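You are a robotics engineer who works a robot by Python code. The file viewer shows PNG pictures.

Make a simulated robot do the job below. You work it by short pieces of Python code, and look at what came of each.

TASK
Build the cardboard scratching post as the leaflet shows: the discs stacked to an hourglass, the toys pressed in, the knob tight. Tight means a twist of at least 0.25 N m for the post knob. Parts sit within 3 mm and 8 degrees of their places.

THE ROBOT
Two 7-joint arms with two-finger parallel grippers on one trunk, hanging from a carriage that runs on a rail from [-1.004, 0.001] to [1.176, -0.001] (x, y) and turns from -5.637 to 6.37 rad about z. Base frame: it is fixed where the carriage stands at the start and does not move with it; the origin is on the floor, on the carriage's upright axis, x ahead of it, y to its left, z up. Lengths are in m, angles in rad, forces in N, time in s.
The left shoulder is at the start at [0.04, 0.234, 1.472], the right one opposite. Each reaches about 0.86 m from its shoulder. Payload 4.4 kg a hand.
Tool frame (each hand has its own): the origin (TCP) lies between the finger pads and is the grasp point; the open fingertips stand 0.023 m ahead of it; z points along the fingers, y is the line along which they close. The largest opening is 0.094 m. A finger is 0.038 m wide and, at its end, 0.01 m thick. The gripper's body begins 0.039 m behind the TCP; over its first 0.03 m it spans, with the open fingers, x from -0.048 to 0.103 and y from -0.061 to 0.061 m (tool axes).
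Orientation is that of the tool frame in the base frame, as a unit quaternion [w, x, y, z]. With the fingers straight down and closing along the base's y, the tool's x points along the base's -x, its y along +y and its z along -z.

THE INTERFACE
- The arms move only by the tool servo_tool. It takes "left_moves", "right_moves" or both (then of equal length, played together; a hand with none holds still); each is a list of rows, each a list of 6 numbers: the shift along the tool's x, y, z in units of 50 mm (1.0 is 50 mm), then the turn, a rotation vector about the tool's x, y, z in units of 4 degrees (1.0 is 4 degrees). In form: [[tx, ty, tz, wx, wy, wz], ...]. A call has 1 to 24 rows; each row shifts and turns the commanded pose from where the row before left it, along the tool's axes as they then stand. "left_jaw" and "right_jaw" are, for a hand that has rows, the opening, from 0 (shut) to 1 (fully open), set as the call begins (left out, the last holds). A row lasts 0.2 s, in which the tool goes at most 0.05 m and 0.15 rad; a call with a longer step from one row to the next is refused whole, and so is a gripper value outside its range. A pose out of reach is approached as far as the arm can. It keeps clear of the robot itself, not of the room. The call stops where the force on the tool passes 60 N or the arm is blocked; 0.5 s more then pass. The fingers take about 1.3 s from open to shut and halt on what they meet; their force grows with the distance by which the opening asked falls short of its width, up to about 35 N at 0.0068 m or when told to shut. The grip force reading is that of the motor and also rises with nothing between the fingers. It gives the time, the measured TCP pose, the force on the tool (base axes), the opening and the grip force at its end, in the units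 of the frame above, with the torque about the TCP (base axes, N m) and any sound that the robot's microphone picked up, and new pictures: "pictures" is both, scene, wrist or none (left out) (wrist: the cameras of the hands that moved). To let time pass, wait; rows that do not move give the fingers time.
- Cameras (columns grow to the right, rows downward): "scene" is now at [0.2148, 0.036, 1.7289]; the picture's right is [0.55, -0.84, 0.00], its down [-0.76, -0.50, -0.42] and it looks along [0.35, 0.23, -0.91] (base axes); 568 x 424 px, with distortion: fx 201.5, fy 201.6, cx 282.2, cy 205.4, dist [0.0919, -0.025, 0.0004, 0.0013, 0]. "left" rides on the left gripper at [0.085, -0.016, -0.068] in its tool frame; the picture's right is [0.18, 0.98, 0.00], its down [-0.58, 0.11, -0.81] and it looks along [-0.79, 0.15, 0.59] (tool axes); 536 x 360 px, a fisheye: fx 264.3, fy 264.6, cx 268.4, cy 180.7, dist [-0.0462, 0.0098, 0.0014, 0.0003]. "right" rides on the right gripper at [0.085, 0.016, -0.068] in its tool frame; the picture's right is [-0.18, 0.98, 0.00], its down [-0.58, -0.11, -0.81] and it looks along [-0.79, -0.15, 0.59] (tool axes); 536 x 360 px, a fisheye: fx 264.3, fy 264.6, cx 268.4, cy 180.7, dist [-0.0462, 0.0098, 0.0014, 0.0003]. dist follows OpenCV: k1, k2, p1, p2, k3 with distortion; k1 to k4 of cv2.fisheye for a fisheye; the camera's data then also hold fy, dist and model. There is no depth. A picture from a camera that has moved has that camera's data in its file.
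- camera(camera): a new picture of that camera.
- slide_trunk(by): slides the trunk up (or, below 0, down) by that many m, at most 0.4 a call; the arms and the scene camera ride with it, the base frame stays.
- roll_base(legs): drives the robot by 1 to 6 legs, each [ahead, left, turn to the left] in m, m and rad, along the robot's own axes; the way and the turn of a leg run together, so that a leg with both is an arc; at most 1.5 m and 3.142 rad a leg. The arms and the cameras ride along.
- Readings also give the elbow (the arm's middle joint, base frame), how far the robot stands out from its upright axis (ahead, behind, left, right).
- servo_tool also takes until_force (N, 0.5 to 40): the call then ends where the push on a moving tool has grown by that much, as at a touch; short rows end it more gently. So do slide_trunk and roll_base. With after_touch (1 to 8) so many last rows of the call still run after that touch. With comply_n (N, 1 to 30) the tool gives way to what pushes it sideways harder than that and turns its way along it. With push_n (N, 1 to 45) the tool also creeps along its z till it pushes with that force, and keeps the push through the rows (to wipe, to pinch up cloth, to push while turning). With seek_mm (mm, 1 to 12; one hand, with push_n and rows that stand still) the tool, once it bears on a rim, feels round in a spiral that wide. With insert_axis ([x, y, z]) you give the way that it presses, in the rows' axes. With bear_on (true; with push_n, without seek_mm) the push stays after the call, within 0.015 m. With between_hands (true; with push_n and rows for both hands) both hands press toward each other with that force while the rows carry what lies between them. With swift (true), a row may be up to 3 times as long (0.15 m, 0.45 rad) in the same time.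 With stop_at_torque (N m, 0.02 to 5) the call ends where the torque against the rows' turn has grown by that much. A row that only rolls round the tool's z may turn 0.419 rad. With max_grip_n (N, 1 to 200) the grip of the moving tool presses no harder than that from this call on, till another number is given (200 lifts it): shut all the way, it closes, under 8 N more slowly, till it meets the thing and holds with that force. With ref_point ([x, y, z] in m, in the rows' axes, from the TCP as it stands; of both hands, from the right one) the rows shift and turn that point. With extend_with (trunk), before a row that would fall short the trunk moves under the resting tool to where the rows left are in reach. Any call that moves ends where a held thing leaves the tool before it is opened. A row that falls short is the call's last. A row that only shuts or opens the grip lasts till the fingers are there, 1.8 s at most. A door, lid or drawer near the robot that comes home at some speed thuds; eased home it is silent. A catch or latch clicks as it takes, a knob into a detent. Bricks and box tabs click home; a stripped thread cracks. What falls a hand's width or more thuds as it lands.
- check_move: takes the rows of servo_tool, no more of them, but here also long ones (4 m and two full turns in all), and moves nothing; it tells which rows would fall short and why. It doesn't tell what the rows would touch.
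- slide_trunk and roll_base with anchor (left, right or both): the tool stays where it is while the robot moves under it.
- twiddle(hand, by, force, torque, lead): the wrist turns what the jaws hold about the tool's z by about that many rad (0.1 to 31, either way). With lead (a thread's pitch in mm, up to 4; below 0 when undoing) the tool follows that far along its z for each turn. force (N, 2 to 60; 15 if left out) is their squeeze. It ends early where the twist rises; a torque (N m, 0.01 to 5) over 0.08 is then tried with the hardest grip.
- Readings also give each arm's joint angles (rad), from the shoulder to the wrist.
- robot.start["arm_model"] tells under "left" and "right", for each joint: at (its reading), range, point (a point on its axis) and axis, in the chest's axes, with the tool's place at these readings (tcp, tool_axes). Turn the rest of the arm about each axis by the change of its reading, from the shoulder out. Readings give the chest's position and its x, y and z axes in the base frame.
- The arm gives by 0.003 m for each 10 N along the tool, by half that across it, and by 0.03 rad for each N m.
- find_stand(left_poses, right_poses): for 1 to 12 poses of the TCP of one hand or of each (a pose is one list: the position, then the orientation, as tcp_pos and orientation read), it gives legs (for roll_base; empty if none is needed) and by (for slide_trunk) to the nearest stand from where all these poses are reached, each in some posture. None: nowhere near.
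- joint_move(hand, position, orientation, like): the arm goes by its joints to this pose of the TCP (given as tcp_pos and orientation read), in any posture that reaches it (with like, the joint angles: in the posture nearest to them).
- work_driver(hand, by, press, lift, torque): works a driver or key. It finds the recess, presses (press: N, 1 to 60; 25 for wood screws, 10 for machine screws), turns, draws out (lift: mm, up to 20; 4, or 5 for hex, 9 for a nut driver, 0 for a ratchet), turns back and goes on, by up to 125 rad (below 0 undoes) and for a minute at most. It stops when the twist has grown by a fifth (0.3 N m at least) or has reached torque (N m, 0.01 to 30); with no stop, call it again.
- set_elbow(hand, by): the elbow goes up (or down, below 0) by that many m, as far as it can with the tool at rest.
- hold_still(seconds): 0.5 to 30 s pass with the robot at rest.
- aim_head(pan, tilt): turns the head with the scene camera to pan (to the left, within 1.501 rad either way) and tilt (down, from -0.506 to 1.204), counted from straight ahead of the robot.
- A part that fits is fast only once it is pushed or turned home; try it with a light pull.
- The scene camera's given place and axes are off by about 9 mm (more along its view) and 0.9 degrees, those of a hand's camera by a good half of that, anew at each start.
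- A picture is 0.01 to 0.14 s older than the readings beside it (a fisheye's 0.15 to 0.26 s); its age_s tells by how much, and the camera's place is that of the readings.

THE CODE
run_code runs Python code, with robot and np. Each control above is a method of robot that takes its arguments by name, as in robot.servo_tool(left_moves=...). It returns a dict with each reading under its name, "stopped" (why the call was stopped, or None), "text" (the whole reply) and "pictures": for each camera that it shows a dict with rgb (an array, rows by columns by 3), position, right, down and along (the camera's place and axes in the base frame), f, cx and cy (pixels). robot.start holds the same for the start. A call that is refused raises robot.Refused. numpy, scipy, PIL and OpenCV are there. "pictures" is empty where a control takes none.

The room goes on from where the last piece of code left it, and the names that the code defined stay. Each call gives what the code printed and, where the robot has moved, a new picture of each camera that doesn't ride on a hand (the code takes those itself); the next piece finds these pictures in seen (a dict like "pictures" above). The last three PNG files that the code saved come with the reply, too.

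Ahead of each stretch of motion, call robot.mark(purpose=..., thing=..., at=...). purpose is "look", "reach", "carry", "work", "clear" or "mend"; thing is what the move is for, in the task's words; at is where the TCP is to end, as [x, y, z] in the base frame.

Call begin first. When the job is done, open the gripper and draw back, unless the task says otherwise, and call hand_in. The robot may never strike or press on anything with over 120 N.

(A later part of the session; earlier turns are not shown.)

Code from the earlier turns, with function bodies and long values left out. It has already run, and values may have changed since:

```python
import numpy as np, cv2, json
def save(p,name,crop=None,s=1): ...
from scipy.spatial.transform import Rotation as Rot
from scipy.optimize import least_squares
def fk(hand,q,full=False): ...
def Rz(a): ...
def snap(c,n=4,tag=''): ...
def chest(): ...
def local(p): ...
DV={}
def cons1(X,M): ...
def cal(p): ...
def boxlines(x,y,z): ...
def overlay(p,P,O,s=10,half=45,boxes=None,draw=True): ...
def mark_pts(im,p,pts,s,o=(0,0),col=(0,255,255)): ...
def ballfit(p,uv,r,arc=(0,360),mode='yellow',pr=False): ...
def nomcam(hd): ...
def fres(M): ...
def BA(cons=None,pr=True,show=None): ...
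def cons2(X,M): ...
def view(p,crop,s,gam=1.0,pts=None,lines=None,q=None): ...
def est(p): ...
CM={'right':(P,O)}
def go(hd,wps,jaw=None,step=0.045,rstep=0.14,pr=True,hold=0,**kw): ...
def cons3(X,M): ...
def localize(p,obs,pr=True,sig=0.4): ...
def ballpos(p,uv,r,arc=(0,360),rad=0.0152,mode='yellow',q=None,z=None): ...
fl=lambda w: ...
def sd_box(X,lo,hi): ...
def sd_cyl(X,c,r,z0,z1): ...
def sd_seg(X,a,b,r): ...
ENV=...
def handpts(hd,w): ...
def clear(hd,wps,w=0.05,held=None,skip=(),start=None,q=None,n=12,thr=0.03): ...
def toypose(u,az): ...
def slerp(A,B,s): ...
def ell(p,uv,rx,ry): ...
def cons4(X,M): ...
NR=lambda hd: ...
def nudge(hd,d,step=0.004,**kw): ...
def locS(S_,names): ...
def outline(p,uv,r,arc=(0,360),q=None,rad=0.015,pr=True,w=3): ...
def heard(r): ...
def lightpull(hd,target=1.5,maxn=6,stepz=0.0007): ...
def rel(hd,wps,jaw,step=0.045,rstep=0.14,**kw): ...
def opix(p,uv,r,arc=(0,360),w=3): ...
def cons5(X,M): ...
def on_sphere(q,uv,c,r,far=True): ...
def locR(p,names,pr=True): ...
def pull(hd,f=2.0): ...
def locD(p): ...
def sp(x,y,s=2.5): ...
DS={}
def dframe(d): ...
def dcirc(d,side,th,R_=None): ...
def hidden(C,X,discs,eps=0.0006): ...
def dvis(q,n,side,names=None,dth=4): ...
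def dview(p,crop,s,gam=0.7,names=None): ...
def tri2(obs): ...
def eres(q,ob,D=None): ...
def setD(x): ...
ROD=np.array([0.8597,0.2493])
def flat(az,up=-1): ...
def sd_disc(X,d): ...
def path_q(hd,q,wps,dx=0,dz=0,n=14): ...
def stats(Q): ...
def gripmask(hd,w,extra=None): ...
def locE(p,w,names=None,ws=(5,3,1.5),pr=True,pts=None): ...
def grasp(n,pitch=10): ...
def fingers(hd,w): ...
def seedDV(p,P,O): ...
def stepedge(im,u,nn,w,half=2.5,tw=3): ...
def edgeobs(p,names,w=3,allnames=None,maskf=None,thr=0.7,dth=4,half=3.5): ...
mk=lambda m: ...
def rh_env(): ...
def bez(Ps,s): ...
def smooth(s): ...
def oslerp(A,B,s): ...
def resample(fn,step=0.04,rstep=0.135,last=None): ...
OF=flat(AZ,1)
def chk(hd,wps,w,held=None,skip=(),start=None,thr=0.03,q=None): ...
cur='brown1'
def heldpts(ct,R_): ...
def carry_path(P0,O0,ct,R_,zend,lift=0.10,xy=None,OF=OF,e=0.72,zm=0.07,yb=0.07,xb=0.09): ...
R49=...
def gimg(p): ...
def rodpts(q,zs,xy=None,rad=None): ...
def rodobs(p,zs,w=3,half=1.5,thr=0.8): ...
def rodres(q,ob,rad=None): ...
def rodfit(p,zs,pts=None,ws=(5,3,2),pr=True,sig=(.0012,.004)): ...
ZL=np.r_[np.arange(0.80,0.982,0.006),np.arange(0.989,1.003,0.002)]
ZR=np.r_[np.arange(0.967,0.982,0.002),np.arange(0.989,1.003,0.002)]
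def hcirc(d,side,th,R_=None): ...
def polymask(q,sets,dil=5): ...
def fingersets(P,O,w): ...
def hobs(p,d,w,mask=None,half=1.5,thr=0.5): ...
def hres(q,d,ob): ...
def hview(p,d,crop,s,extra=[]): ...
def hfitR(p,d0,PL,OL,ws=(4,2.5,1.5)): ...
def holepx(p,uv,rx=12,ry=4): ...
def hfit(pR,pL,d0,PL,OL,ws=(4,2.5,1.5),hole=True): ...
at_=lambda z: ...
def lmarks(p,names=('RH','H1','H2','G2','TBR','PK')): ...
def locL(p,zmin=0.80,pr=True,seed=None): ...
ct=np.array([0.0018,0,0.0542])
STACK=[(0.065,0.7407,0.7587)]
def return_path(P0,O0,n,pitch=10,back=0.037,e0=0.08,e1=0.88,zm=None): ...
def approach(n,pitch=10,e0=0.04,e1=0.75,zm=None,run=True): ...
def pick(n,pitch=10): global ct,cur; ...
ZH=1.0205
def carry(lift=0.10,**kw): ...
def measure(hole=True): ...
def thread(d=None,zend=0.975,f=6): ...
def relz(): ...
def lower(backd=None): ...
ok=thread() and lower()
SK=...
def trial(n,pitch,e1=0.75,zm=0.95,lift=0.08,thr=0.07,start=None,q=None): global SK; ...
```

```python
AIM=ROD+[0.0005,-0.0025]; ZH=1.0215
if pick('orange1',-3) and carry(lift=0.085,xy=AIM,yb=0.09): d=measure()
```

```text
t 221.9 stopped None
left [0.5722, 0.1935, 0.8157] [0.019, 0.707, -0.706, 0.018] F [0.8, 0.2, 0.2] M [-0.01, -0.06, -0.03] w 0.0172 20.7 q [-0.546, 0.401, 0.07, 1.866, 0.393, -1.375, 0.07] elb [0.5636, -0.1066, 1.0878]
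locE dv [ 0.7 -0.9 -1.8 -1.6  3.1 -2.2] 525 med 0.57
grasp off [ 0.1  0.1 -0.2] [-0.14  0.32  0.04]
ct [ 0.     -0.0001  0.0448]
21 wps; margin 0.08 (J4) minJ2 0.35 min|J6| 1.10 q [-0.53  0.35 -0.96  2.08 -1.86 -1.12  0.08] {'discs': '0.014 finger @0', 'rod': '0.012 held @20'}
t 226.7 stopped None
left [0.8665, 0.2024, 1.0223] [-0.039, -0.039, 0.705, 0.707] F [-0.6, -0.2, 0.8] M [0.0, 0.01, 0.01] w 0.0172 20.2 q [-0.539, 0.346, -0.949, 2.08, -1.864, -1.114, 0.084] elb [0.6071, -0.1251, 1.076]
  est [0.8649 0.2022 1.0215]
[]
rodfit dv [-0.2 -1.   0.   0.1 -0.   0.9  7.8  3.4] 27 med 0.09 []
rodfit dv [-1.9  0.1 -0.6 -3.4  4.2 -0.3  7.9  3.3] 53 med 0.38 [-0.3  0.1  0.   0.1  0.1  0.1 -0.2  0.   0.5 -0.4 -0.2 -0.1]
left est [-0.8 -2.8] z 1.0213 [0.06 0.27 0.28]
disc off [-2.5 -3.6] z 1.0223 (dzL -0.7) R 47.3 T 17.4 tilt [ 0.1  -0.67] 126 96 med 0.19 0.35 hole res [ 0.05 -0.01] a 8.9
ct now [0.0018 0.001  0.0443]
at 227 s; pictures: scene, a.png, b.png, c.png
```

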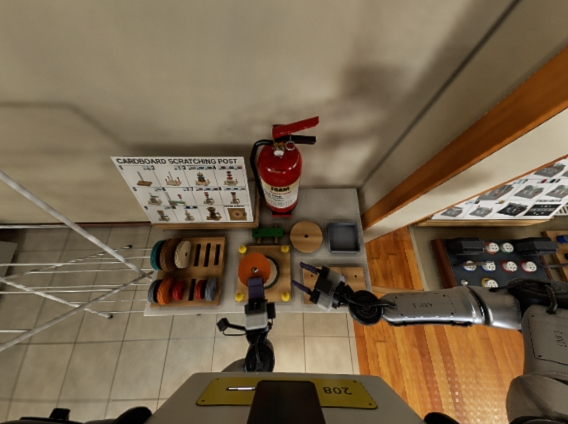

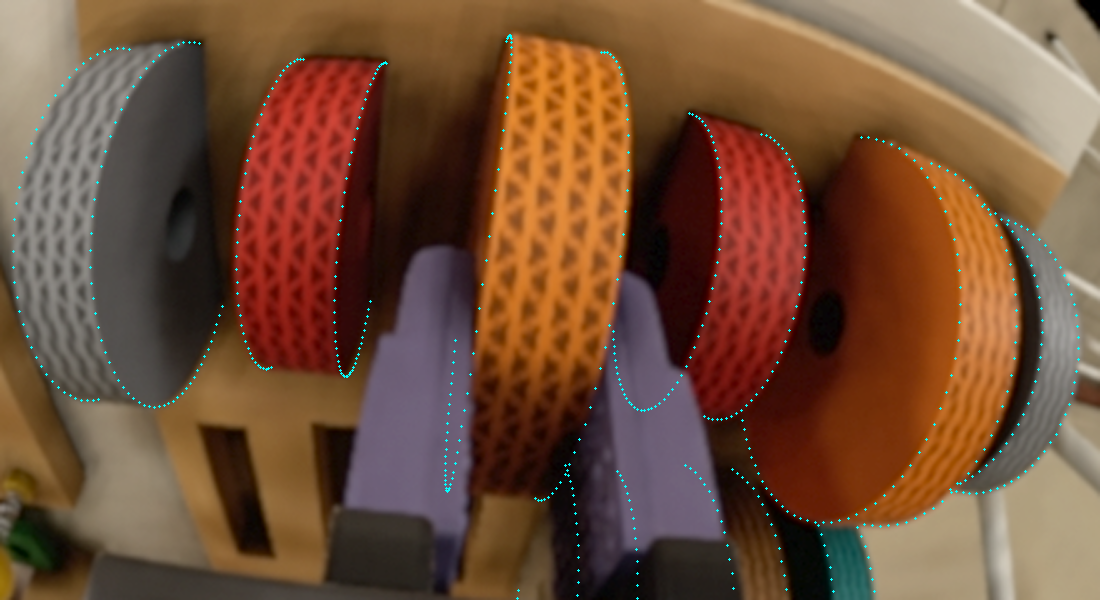

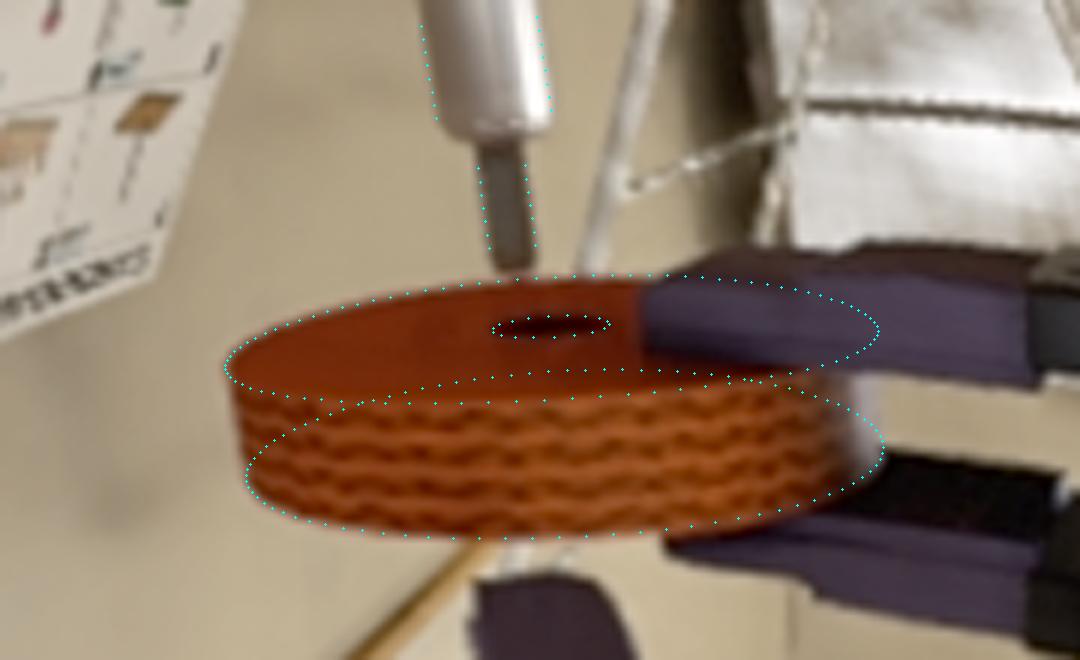

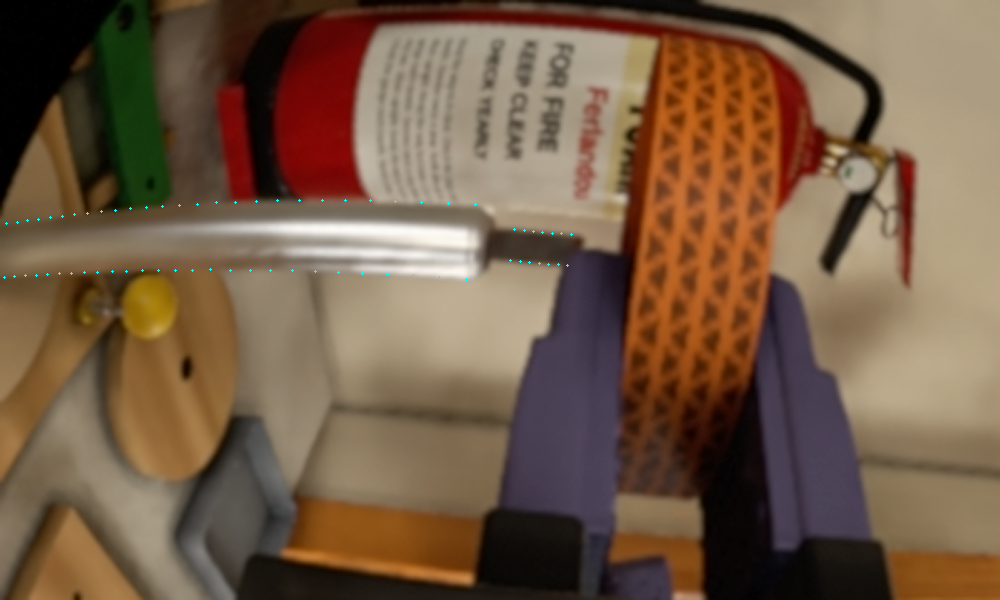

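```python
BIAS=np.array([0.0,0.0]); AIM=ROD+[0.0008,-0.0003]
def blend(k=0.5):
    P1,O1,d,pL,pR=measure.v; c=P1+O1@ct; d=d.copy()
    vr=ROD-cal(pR)['position'][:2]; tr=np.array([-vr[1],vr[0]])/np.linalg.norm(vr); vl=ROD-cal(pL)['position'][:2]; tl=np.array([-vl[1],vl[0]])/np.linalg.norm(vl)
    d[:2]=np.linalg.solve(np.array([tr,tl]),[tr@d[:2],k*tl@d[:2]+(1-k)*tl@c[:2]]); print('use',np.round((d[:2]-ROD)*1000,1)); return d
ok=thread(blend()) and lower()
if ok:
    save(view(lower.p,(0,0,536,240),2,0.8),'b.png'); approach('grey1',pitch=0,e1=0.7,zm=0.94)
```

```text
use [-2.  -3.8]
t 229.1 stopped None
left [0.8679, 0.2065, 0.977] [-0.039, -0.039, 0.705, 0.707] F [-0.2, 0.7, -0.2] M [-0.01, -0.01, 0.01] w 0.0172 20.7 q [-0.494, 0.33, -0.946, 1.92, -1.888, -1.147, 0.215] elb [0.6135, -0.1142, 1.0685]
  est [0.8652 0.206  0.9759]
[]
z 0.9769803011839604
t 231.6 stopped None
left [0.8679, 0.2073, 0.8218] [-0.041, -0.041, 0.703, 0.709] F [-1.9, -1.8, 0.9] M [0.03, -0.03, 0.09] w 0.0172 20.2 q [-0.318, 0.197, -0.983, 1.272, -1.979, -1.304, 0.658] elb [0.6673, -0.0565, 1.0344]
  est [0.8652 0.2068 0.8207]
[]
t 233.1 stopped None
left [0.8733, 0.1669, 0.8236] [-0.041, -0.041, 0.703, 0.709] F [-0.1, -0.1, 0.4] M [-0.01, 0.01, 0.0] w 0.0234 0.0 q [-0.37, 0.195, -1.011, 1.267, -2.011, -1.363, 0.668] elb [0.6627, -0.0744, 1.0432]
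[]
17 wps; margin 0.18 (J4) minJ2 0.20 min|J6| 1.21 q [-0.58  0.25 -0.02  2.04  0.2  -1.45  0.14] {'stack': '0.008 finger @0', 'discs': '0.019 finger @16'}
t 237.2 stopped None
left [0.6575, 0.19, 0.8421] [0.004, -0.706, 0.708, 0.0] F [-0.6, -0.5, 0.5] M [0.02, -0.03, 0.0] w 0.0296 0.1 q [-0.578, 0.251, -0.017, 2.04, 0.204, -1.442, 0.14] elb [0.6172, -0.1271, 1.0767]
  est [0.6554 0.1893 0.8415]
[]
locE dv [-1.3  0.3 -0.6 -0.7 -0.6 -3.3] 547 med 0.46
off [ 2.2 -0.5 -0.8] vs reading [ 0.1 -1.2 -1.4] [ 0.2  -0.24 -0.3 ]
at 237 s; pictures: scene, b.png, a.png
```

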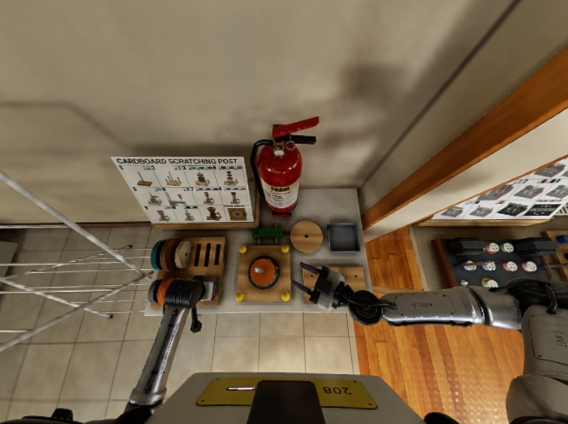

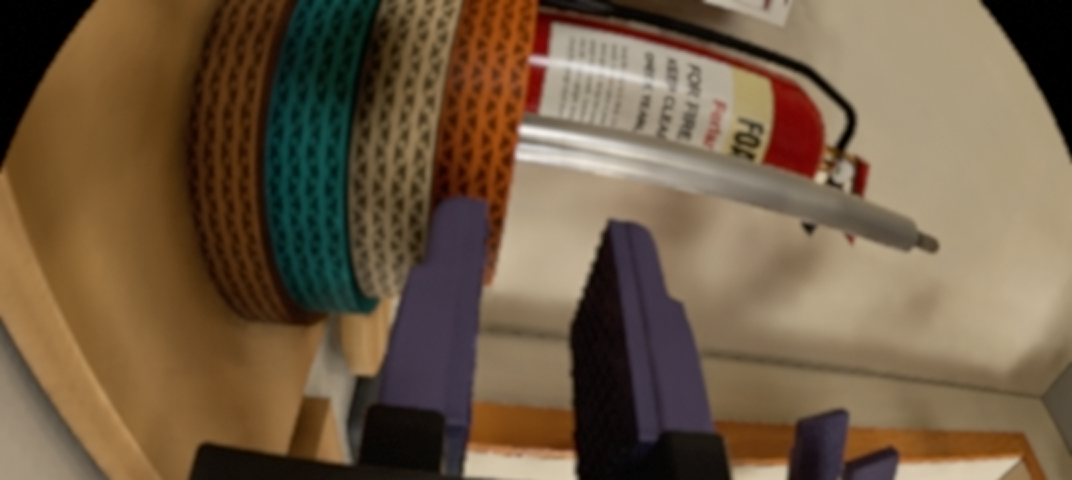

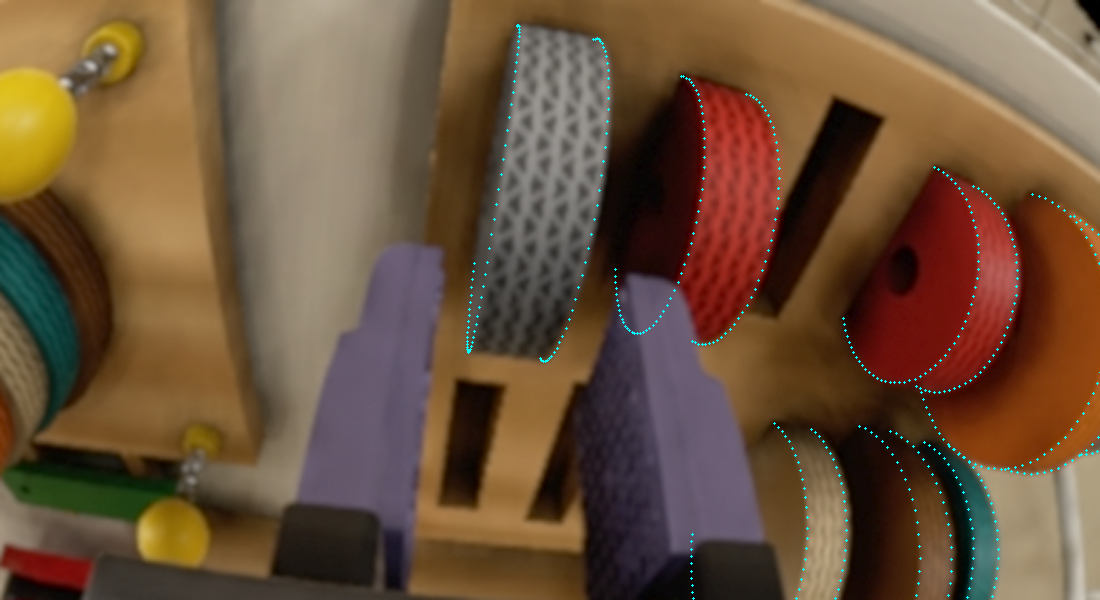

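```python
def return_path(P0,O0,n,pitch=10,back=0.037,e0=0.08,e1=0.88,zm=None):
    G,Og,off=grasp(n,pitch); pre=G-Og[:,2]*back
    zm=zm or max(0.93,P0[2]-0.01)
    ctrl=[P0,np.r_[P0[0]-0.005,P0[1]-0.035,max(P0[2]+0.02,0.90)],np.r_[0.76,0.17,zm],np.r_[pre[0]+0.02,0.5*pre[1]+0.13,zm+0.01],np.r_[pre[0],pre[1]-0.01,max(pre[2]+0.05,0.91)],pre]
    def fn(s):
        u=(s-e0)/(e1-e0); return bez(ctrl,s),oslerp(O0,Og,np.clip(0.3*smooth(u)+0.7*u,0,1))
    return resample(fn,0.04,0.143)
if pick('grey1',0) and carry(lift=0.065,xy=AIM,yb=0.09): d=measure()
```

```text
t 239.5 stopped None
left [0.6555, 0.1917, 0.8057] [-0.003, 0.709, -0.705, -0.001] F [0.3, 0.4, -0.7] M [0.01, 0.0, 0.01] w 0.0177 17.6 q [-0.548, 0.239, -0.03, 1.915, 0.194, -1.347, 0.129] elb [0.6217, -0.1181, 1.0697]
locE dv [-0.6  0.5 -0.5  0.7  0.9 -2.2] 298 med 0.35
grasp off [-0.2  0.8  0.1] [ 0.32 -0.01  0.17]
ct [ 0.001  -0.0001  0.0401]
20 wps; margin 0.15 (J4) minJ2 0.24 min|J6| 1.08 q [-0.53  0.34 -0.94  2.08 -1.85 -1.1   0.08] {'discs': '0.013 finger @0', 'rod': '0.012 finger @18'}
t 244.1 stopped None
left [0.867, 0.2068, 1.0239] [-0.037, -0.036, 0.708, 0.704] F [0.0, -0.3, -0.4] M [-0.01, -0.03, -0.01] w 0.0174 17.6 q [-0.534, 0.342, -0.942, 2.087, -1.843, -1.096, 0.066] elb [0.6079, -0.1226, 1.0755]
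  est [0.8657 0.2092 1.0215]
[]
rodfit dv [-0.1 -0.7  0.   0.2 -0.1  0.7  7.8  3.3] 27 med 0.12 []
rodfit dv [-2.8  0.9 -0.4 -0.8  5.1 -0.2  8.   3.3] 47 med 0.46 [-0.3  0.3  0.1  0.3  0.3 -0.  -0.4  0.2  0.2 -0.4 -0.1 -0.2]
left est [-0.2 -1.9] z 1.0218 [-0.37  0.32 -0.04]
disc off [-0.7 -2.3] z 1.0224 (dzL -0.3) R 40.9 T 17.7 tilt [ 0.32 -0.27] 116 90 med 0.14 0.44 hole res [-0.45 -0.35] a 8.9
ct now [0.0016 0.0005 0.0398]
at 244 s; pictures: scene, a.png, b.png, c.png
```

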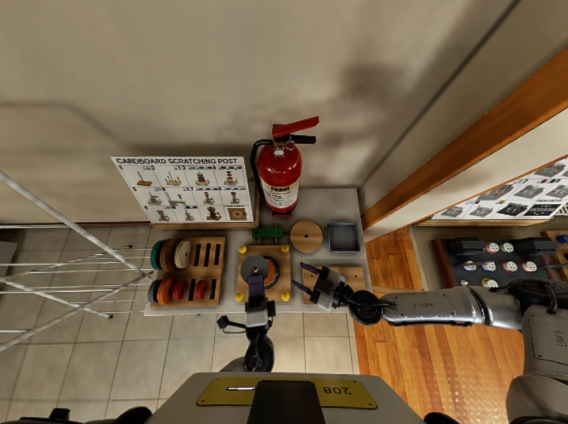

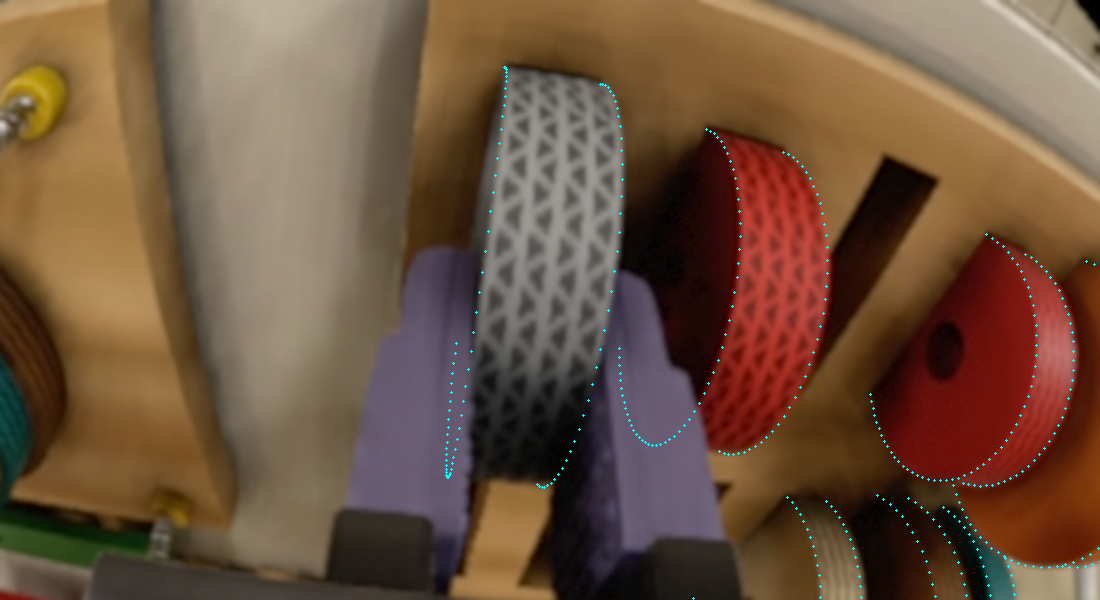

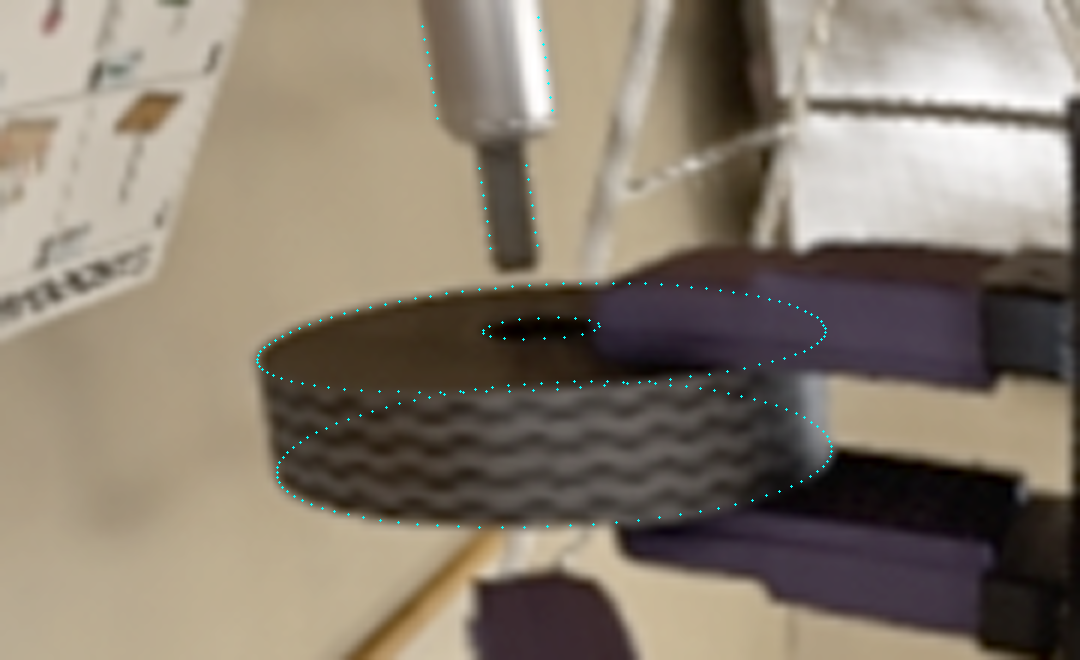

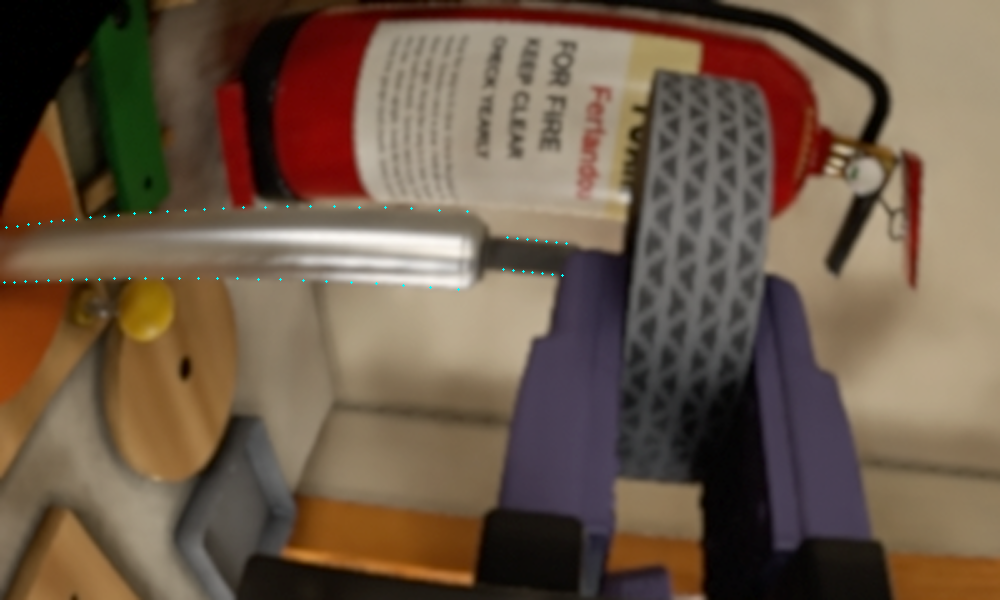

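```python
def relz():
    zt=STACK[-1][2]; z=max(0.804,zt+0.030); return z,0.024
ok=thread(blend()) and lower()
if ok:
    save(view(lower.p,(0,0,536,240),2,0.8),'b.png'); approach('red1',pitch=0,e1=0.7,zm=0.94)
```

```text
use [-0.6 -2.4]
t 246.4 stopped None
left [0.8674, 0.2104, 0.9768] [-0.037, -0.037, 0.707, 0.705] F [-0.2, -0.2, -0.2] M [0.0, 0.01, 0.03] w 0.0174 16.9 q [-0.49, 0.332, -0.939, 1.932, -1.871, -1.127, 0.201] elb [0.6127, -0.1094, 1.066]
  est [0.8651 0.2112 0.975 ]
[]
z 0.975273446234977
t 248.7 stopped None
left [0.8682, 0.2109, 0.8441] [-0.037, -0.037, 0.707, 0.705] F [0.0, 0.9, 0.1] M [0.01, -0.03, 0.01] w 0.0174 17.4 q [-0.347, 0.234, -0.97, 1.4, -1.955, -1.253, 0.581] elb [0.6501, -0.0676, 1.0406]
  est [0.8659 0.2117 0.8423]
[]
t 250.4 stopped None
left [0.8717, 0.1717, 0.8444] [-0.037, -0.036, 0.708, 0.704] F [-0.3, 0.4, -0.5] M [-0.01, 0.03, 0.03] w 0.0233 0.0 q [-0.401, 0.236, -1.002, 1.396, -1.993, -1.309, 0.592] elb [0.6495, -0.0873, 1.0512]
[]
17 wps; margin 0.18 (J4) minJ2 0.24 min|J6| 1.21 q [-0.58  0.36  0.01  1.98  0.31 -1.38  0.14] {'stack': '0.011 finger @0', 'discs': '0.021 finger @16'}
t 254.3 stopped None
left [0.6139, 0.1865, 0.8333] [0.002, -0.706, 0.708, -0.002] F [0.2, 0.0, -0.2] M [-0.02, -0.01, 0.0] w 0.0295 0.0 q [-0.592, 0.365, 0.016, 1.988, 0.321, -1.377, 0.145] elb [0.5773, -0.1251, 1.088]
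  est [0.6134 0.1895 0.8325]
[]
locE dv [-0.6  0.2 -1.4 -0.7 -5.6 -2.4] 442 med 0.44
off [ 1.  -3.2 -0.4] vs reading [ 0.5 -0.3 -1.2] [ 0.06 -0.6  -0.24]
at 254 s; pictures: scene, b.png, a.png
```

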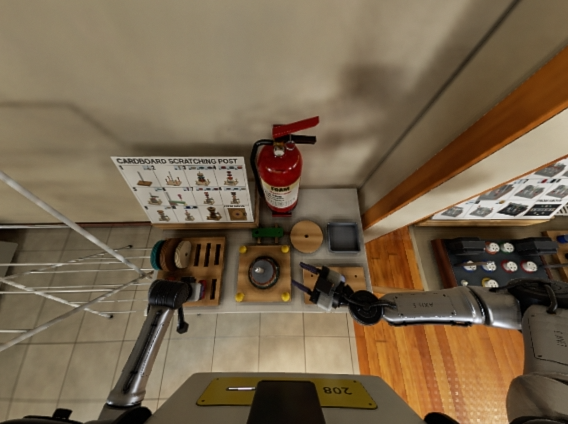

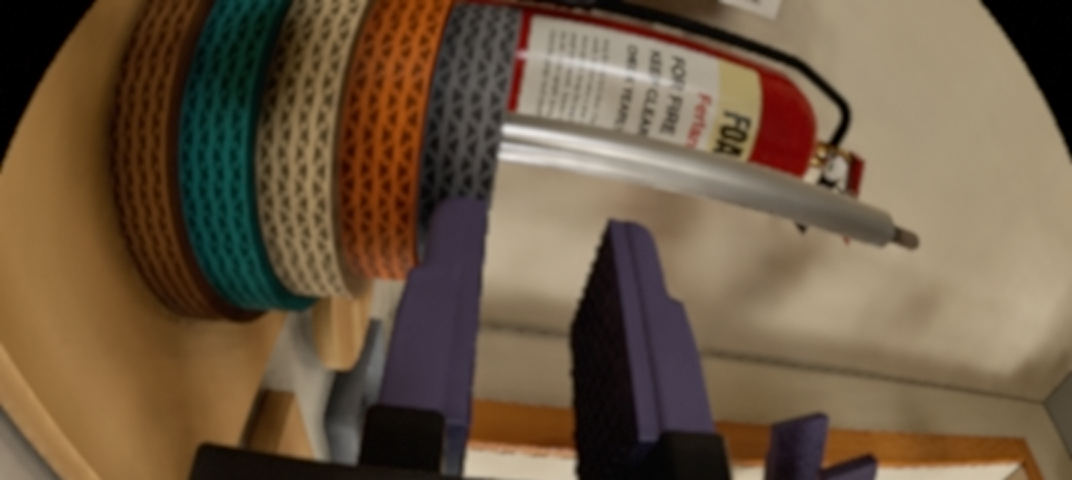

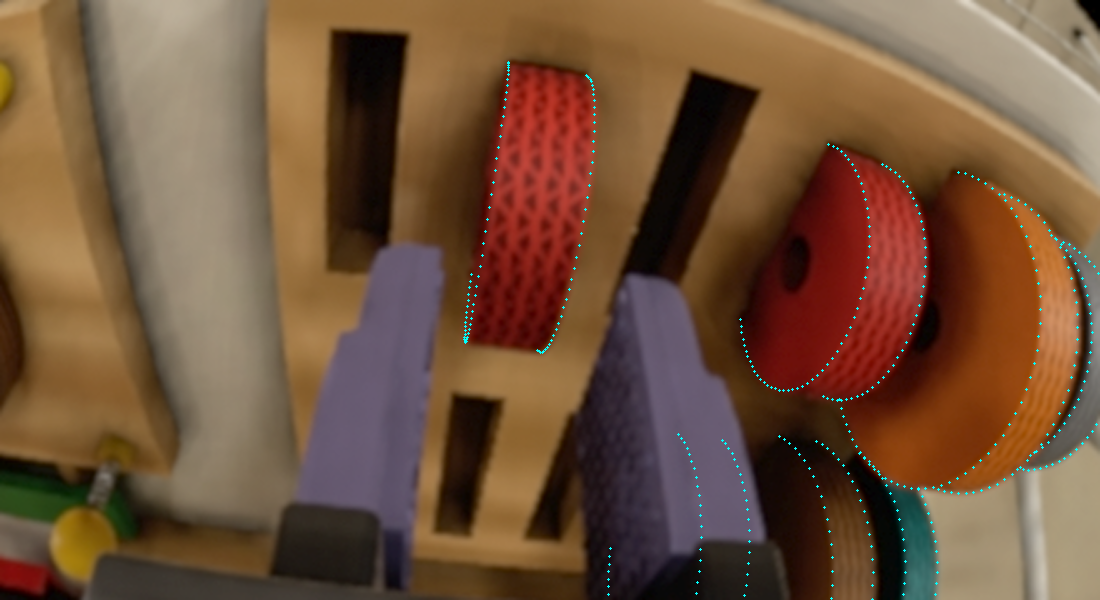

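```python
ZH=1.0225
if pick('red1',0) and carry(lift=0.06,xy=AIM,yb=0.09): d=measure(hole=False)
```

```text
t 256.7 stopped None
left [0.614, 0.1921, 0.7971] [-0.001, -0.707, 0.708, 0.001] F [-0.3, 0.4, 0.1] M [0.02, 0.0, 0.06] w 0.0173 20.0 q [-0.546, 0.344, -0.017, 1.854, 0.291, -1.29, 0.127] elb [0.5835, -0.1123, 1.0781]
locE dv [-0.7  0.6 -0.2  1.2  1.1 -2.6] 251 med 0.43
grasp off [ 0.3  0.7 -0.5] [ 0.03  0.23 -0.22]
ct [0.0007 0.0001 0.0365]
20 wps; margin 0.17 (J4) minJ2 0.34 min|J6| 1.06 q [-0.53  0.34 -0.93  2.08 -1.84 -1.08  0.08] {'rod': '0.010 finger @19'}
t 261.3 stopped None
left [0.8657, 0.2168, 1.0236] [-0.04, -0.039, 0.706, 0.706] F [0.4, -0.4, -0.4] M [0.03, 0.03, 0.04] w 0.0173 20.4 q [-0.513, 0.342, -0.937, 2.084, -1.824, -1.098, 0.065] elb [0.6086, -0.1188, 1.0693]
  est [0.865  0.2127 1.0225]
[]
rodfit dv [ 3.6 -3.1  0.1  0.6 10.6  7.9  8.4  3.3] 26 med 0.44 [-0.1 -0.1 -0.1  0.1  0.4  0.2 -0.1 -0.5  0.3 -1.6 -0.3 -0.1]
left est [2.4 0.8] z 1.0215 [0.09 0.67 0.73]
disc off [ 2.2 -1. ] z 1.0215 (dzL -0.1) R 34.8 T 17.3 tilt [ 0.78 -0.71] 120 76 med 0.10 0.66 hole res [-0.22 -0.02] a 8.9
ct now [0.0011 0.0001 0.0348]
at 261 s; pictures: scene, a.png, b.png, c.png
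```

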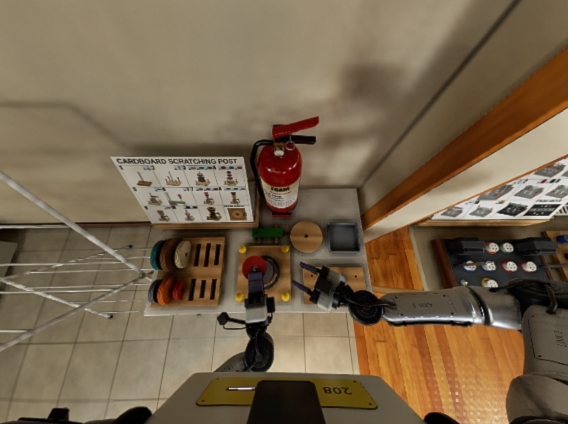

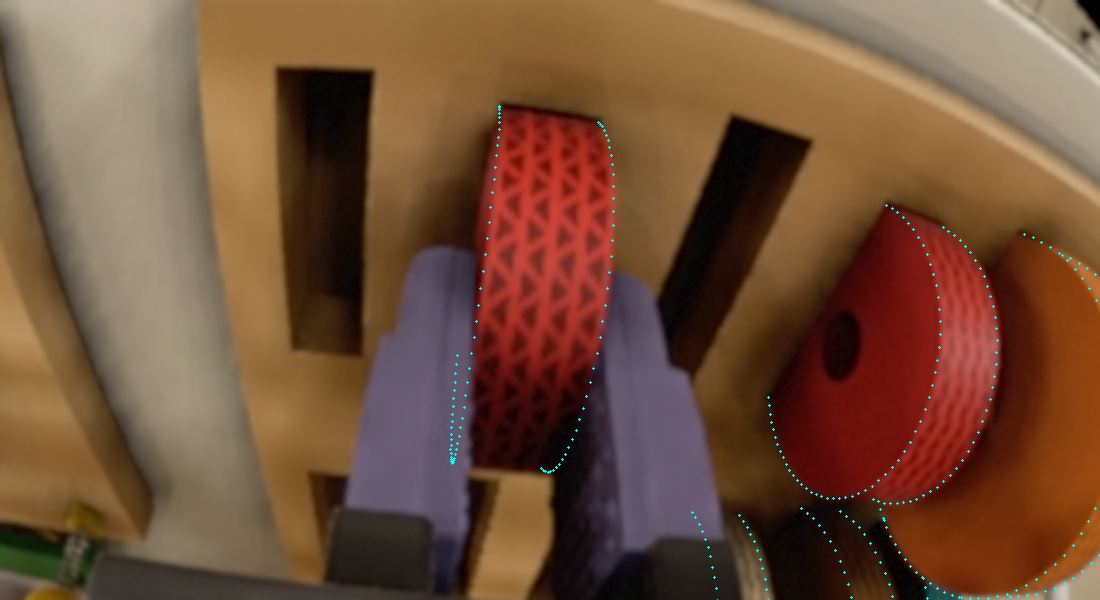

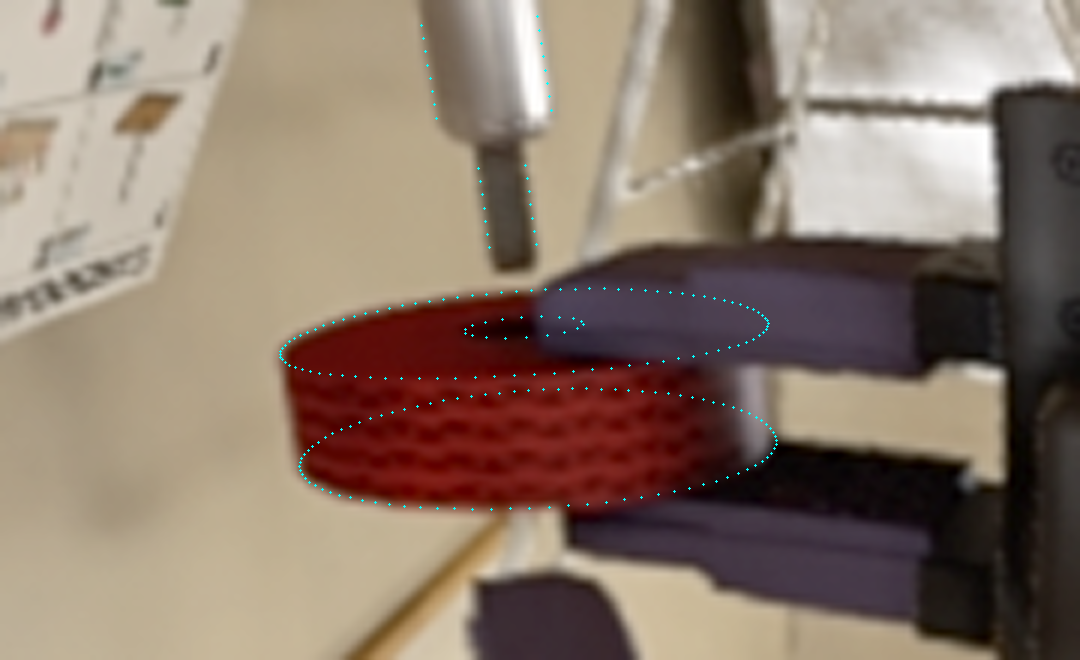

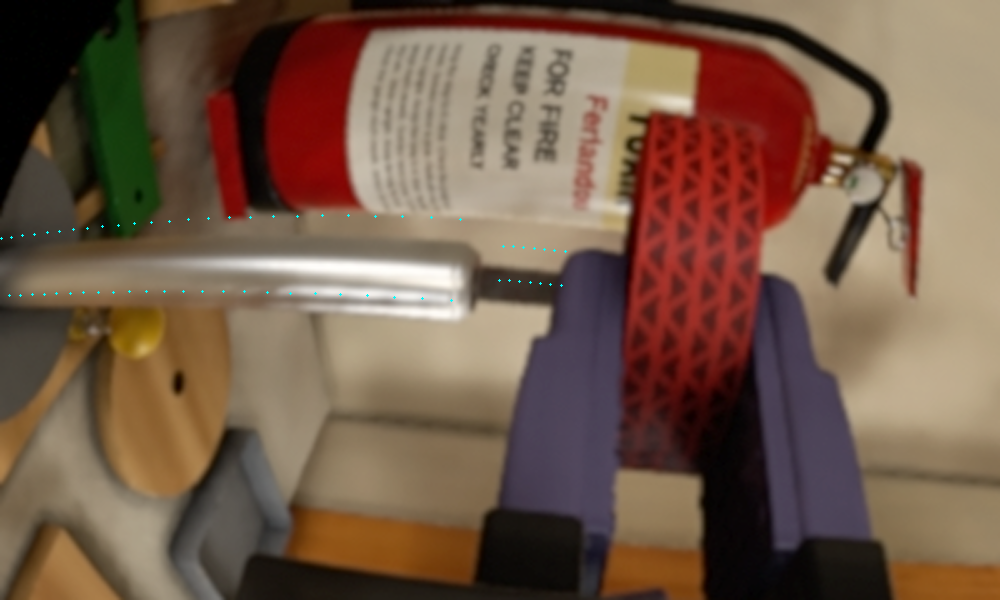

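```python
def locL(p,zmin=0.80,pr=True,seed=None):
    zt=CM['left'][0][2]-0.026; zs=[z for z in ZL if zmin<z<min(zt,1.004)]; best=None
    for sh in(-0.003,0,0.003):
        DV[p['id']]=np.array([-.0021+sh*0.87,.0004-sh*0.5,-.0008,-.0025,.0038,-.0005])
        rodfit(p,zs,lmarks(p),ws=(4,2.5),pr=False); s=rodfit(p,zs,lmarks(p),ws=(2,),pr=False); n=len(rodobs(p,zs,2,thr=2.0)); sc_=n-s.cost*0.5
        if best is None or sc_>best[0]: best=(sc_,DV[p['id']].copy())
    DV[p['id']]=best[1]; rodfit(p,zs,lmarks(p),ws=(2,),pr=pr); return est(p)
d=measure(hole=False); blend()
```

```text
rodfit dv [-1.1 -0.3 -0.2 -2.6  3.  -0.4  7.8  3.3] 44 med 0.40 [-0.2  0.   0.   0.3  0.3 -0.  -0.3 -0.   0.2 -0.1 -0.1 -0. ]
left est [-1.5  3. ] z 1.0213 [-0.1   0.24  0.26]
disc off [0.4 2. ] z 1.0223 (dzL -0.3) R 33.2 T 17.6 tilt [ 0.04 -0.65] 132 83 med 0.15 1.11 hole res [-0.26 -0.04] a 8.9
ct now [-0.001   0.001   0.0354]
use [-0.6  2.4]
at 261 s; pictures: b.png, c.png
```

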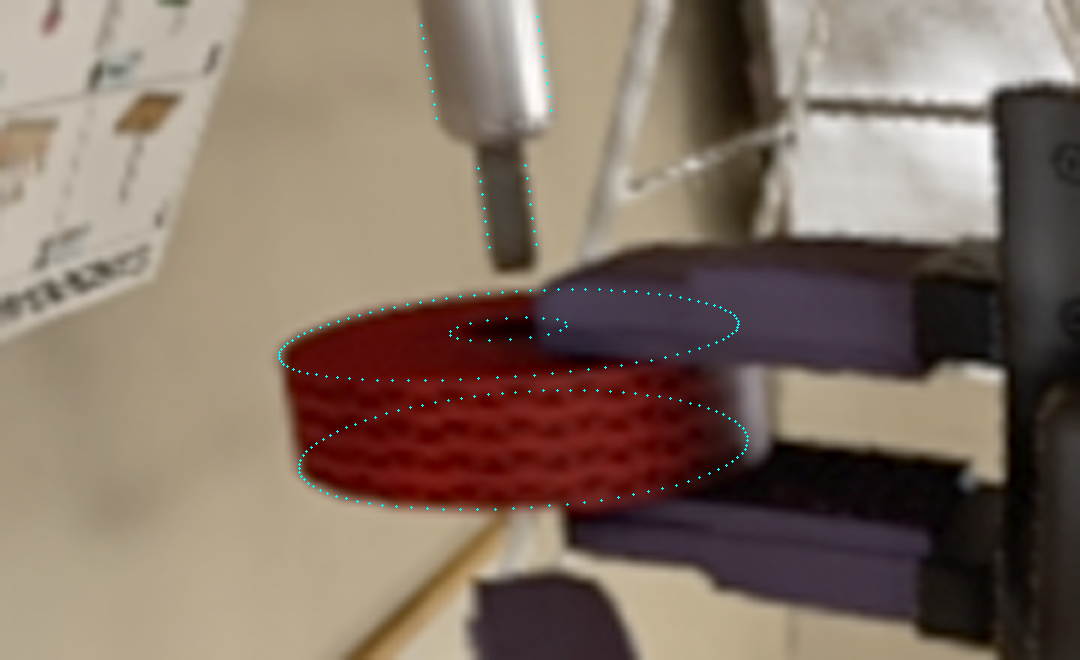

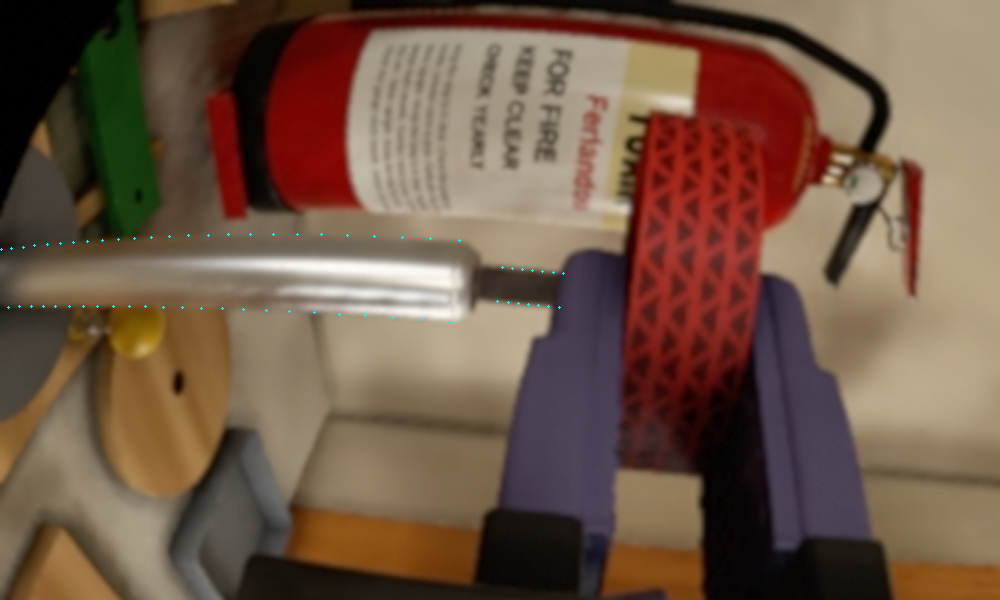

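```python
def measure(hole=True,pics=None):
    if pics: pL,pR=pics
    else: pL=snap('left',6); pR=snap('right',6)
    DV[pR['id']]=DV[R49['id']].copy(); rodfit(pR,np.r_[np.arange(0.967,0.982,0.002),np.arange(0.989,0.999,0.002)],ws=(2.5,1.5),sig=(.0008,.002))
    P1,O1=locL(pL,max(0.80,STACK[-1][2]+0.03)); c=P1+O1@ct; print('left est',np.round((c[:2]-ROD)*1000,1),'z %.4f'%c[2],np.round(np.degrees(Rot.from_matrix(O1@OF.T).as_rotvec()),2))
    d0=np.r_[c,DS[cur][3]-0.0002,0.0177,O1[0,1],O1[1,1]]; qR=cal(pR)
    vl=ROD-cal(pL)['position'][:2]; vl/=np.linalg.norm(vl)
    ob=[o for o in hobs(pR,d0,5,None) if abs(o[0])<0.9 and o[2][0]<320]
    s=least_squares(lambda t:hres(qR,d0+np.r_[vl*t[0],0,0,0,0,0],ob),[0.],loss='soft_l1',x_scale=0.001); d0[:2]+=vl*s.x[0]; print('two-view est',np.round((d0[:2]-ROD)*1000,1))
    d=hfit(pR,pL,d0,P1,O1,hole=hole,ws=(2,1.5,1.2)); print('ct now',np.round(O1.T@(d[:3]-P1),4))
    measure.v=(P1,O1,d,pL,pR); save(hview(pR,d,(240,0,420,110),6,[rodpts(cal(pR),ZR)]),'b.png'); save(view(pL,(0,0,400,240),2.5,0.8,lines=[rodpts(cal(pL),ZL)]),'c.png'); return d
d=measure(False,measure.v[3:]); blend()
```

```text
Traceback (most recent call last):
  File "code143", line 12, in <module>
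    d=measure(False,measure.v[3:]); blend()
                    ^^^^^^^^^
AttributeError: 'function' object has no attribute 'v'
at 261 s; pictures: none, as the robot has not moved
```

```python
d=measure(False); blend()
```

```text
rodfit dv [-0.2 -1.   0.   0.1 -0.   0.9  7.8  3.4] 27 med 0.07 []
rodfit dv [-1.2 -0.5 -0.2 -2.4  3.  -0.2  7.8  3.3] 45 med 0.40 [-0.2  0.1  0.1  0.3  0.3 -0.  -0.3 -0.   0.2 -0.3 -0.3  0. ]
left est [-1.6  2.8] z 1.0214 [-0.09  0.24  0.27]
two-view est [-2.4  1.5]
disc off [-1.7  1.2] z 1.0226 (dzL 0.1) R 34.7 T 17.7 tilt [ 0.58 -0.51] 105 73 med 0.09 0.55 hole res [-0.21  0.02] a 8.9
ct now [0.001  0.0013 0.035 ]
use [-2.1  1.3]
at 261 s; pictures: b.png, c.png
```

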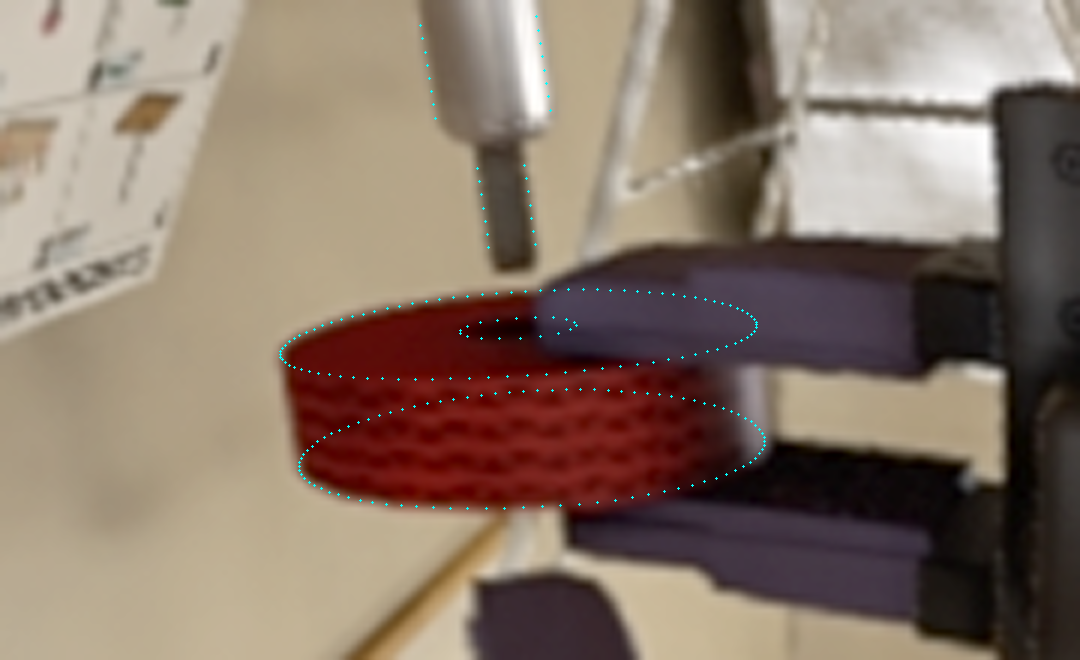

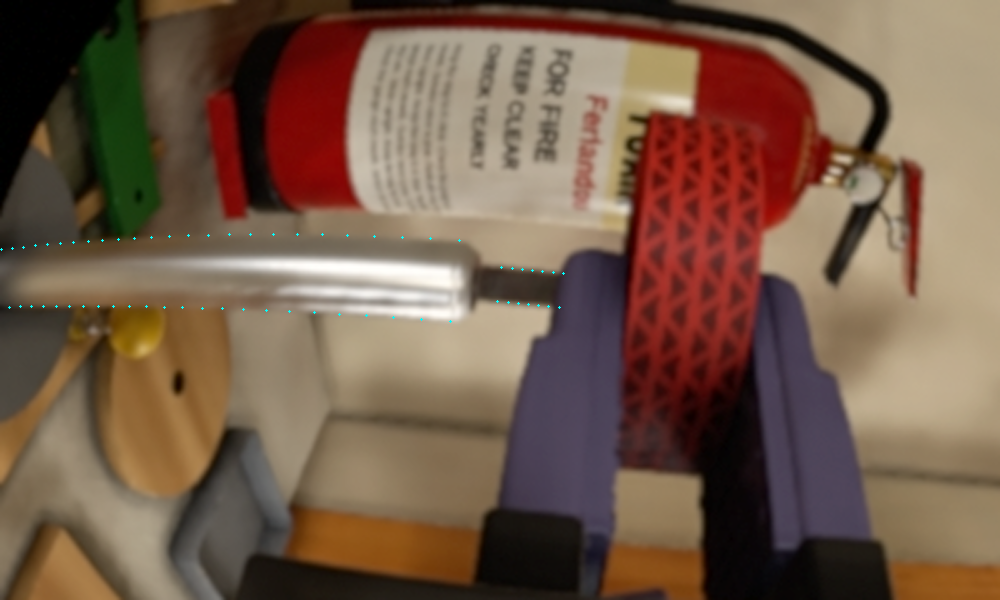

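```python
d=blend(); d[1]-=0.0003
ok=thread(d) and lower()
S9=snap('scene',8); save(view(S9,(200,190,380,320),6,0.8),'b.png')
```

```text
use [-2.1  1.3]
t 263.4 stopped stopped in row 9 (left hand): the force on the tool changed by as much as was asked; the commanded pose now lies on the row's line, as far along as the tool got
left [0.8674, 0.2155, 0.9917] [-0.04, -0.04, 0.704, 0.708] F [-0.6, 0.3, -0.1] M [-0.03, -0.01, 0.0] w 0.0173 20.5 q [-0.489, 0.332, -0.941, 1.974, -1.859, -1.127, 0.161] elb [0.614, -0.1097, 1.0678]
  est [0.8645 0.2146 0.9895]
[]
z 0.990730184825362
at 263 s; pictures: scene, b.png
```

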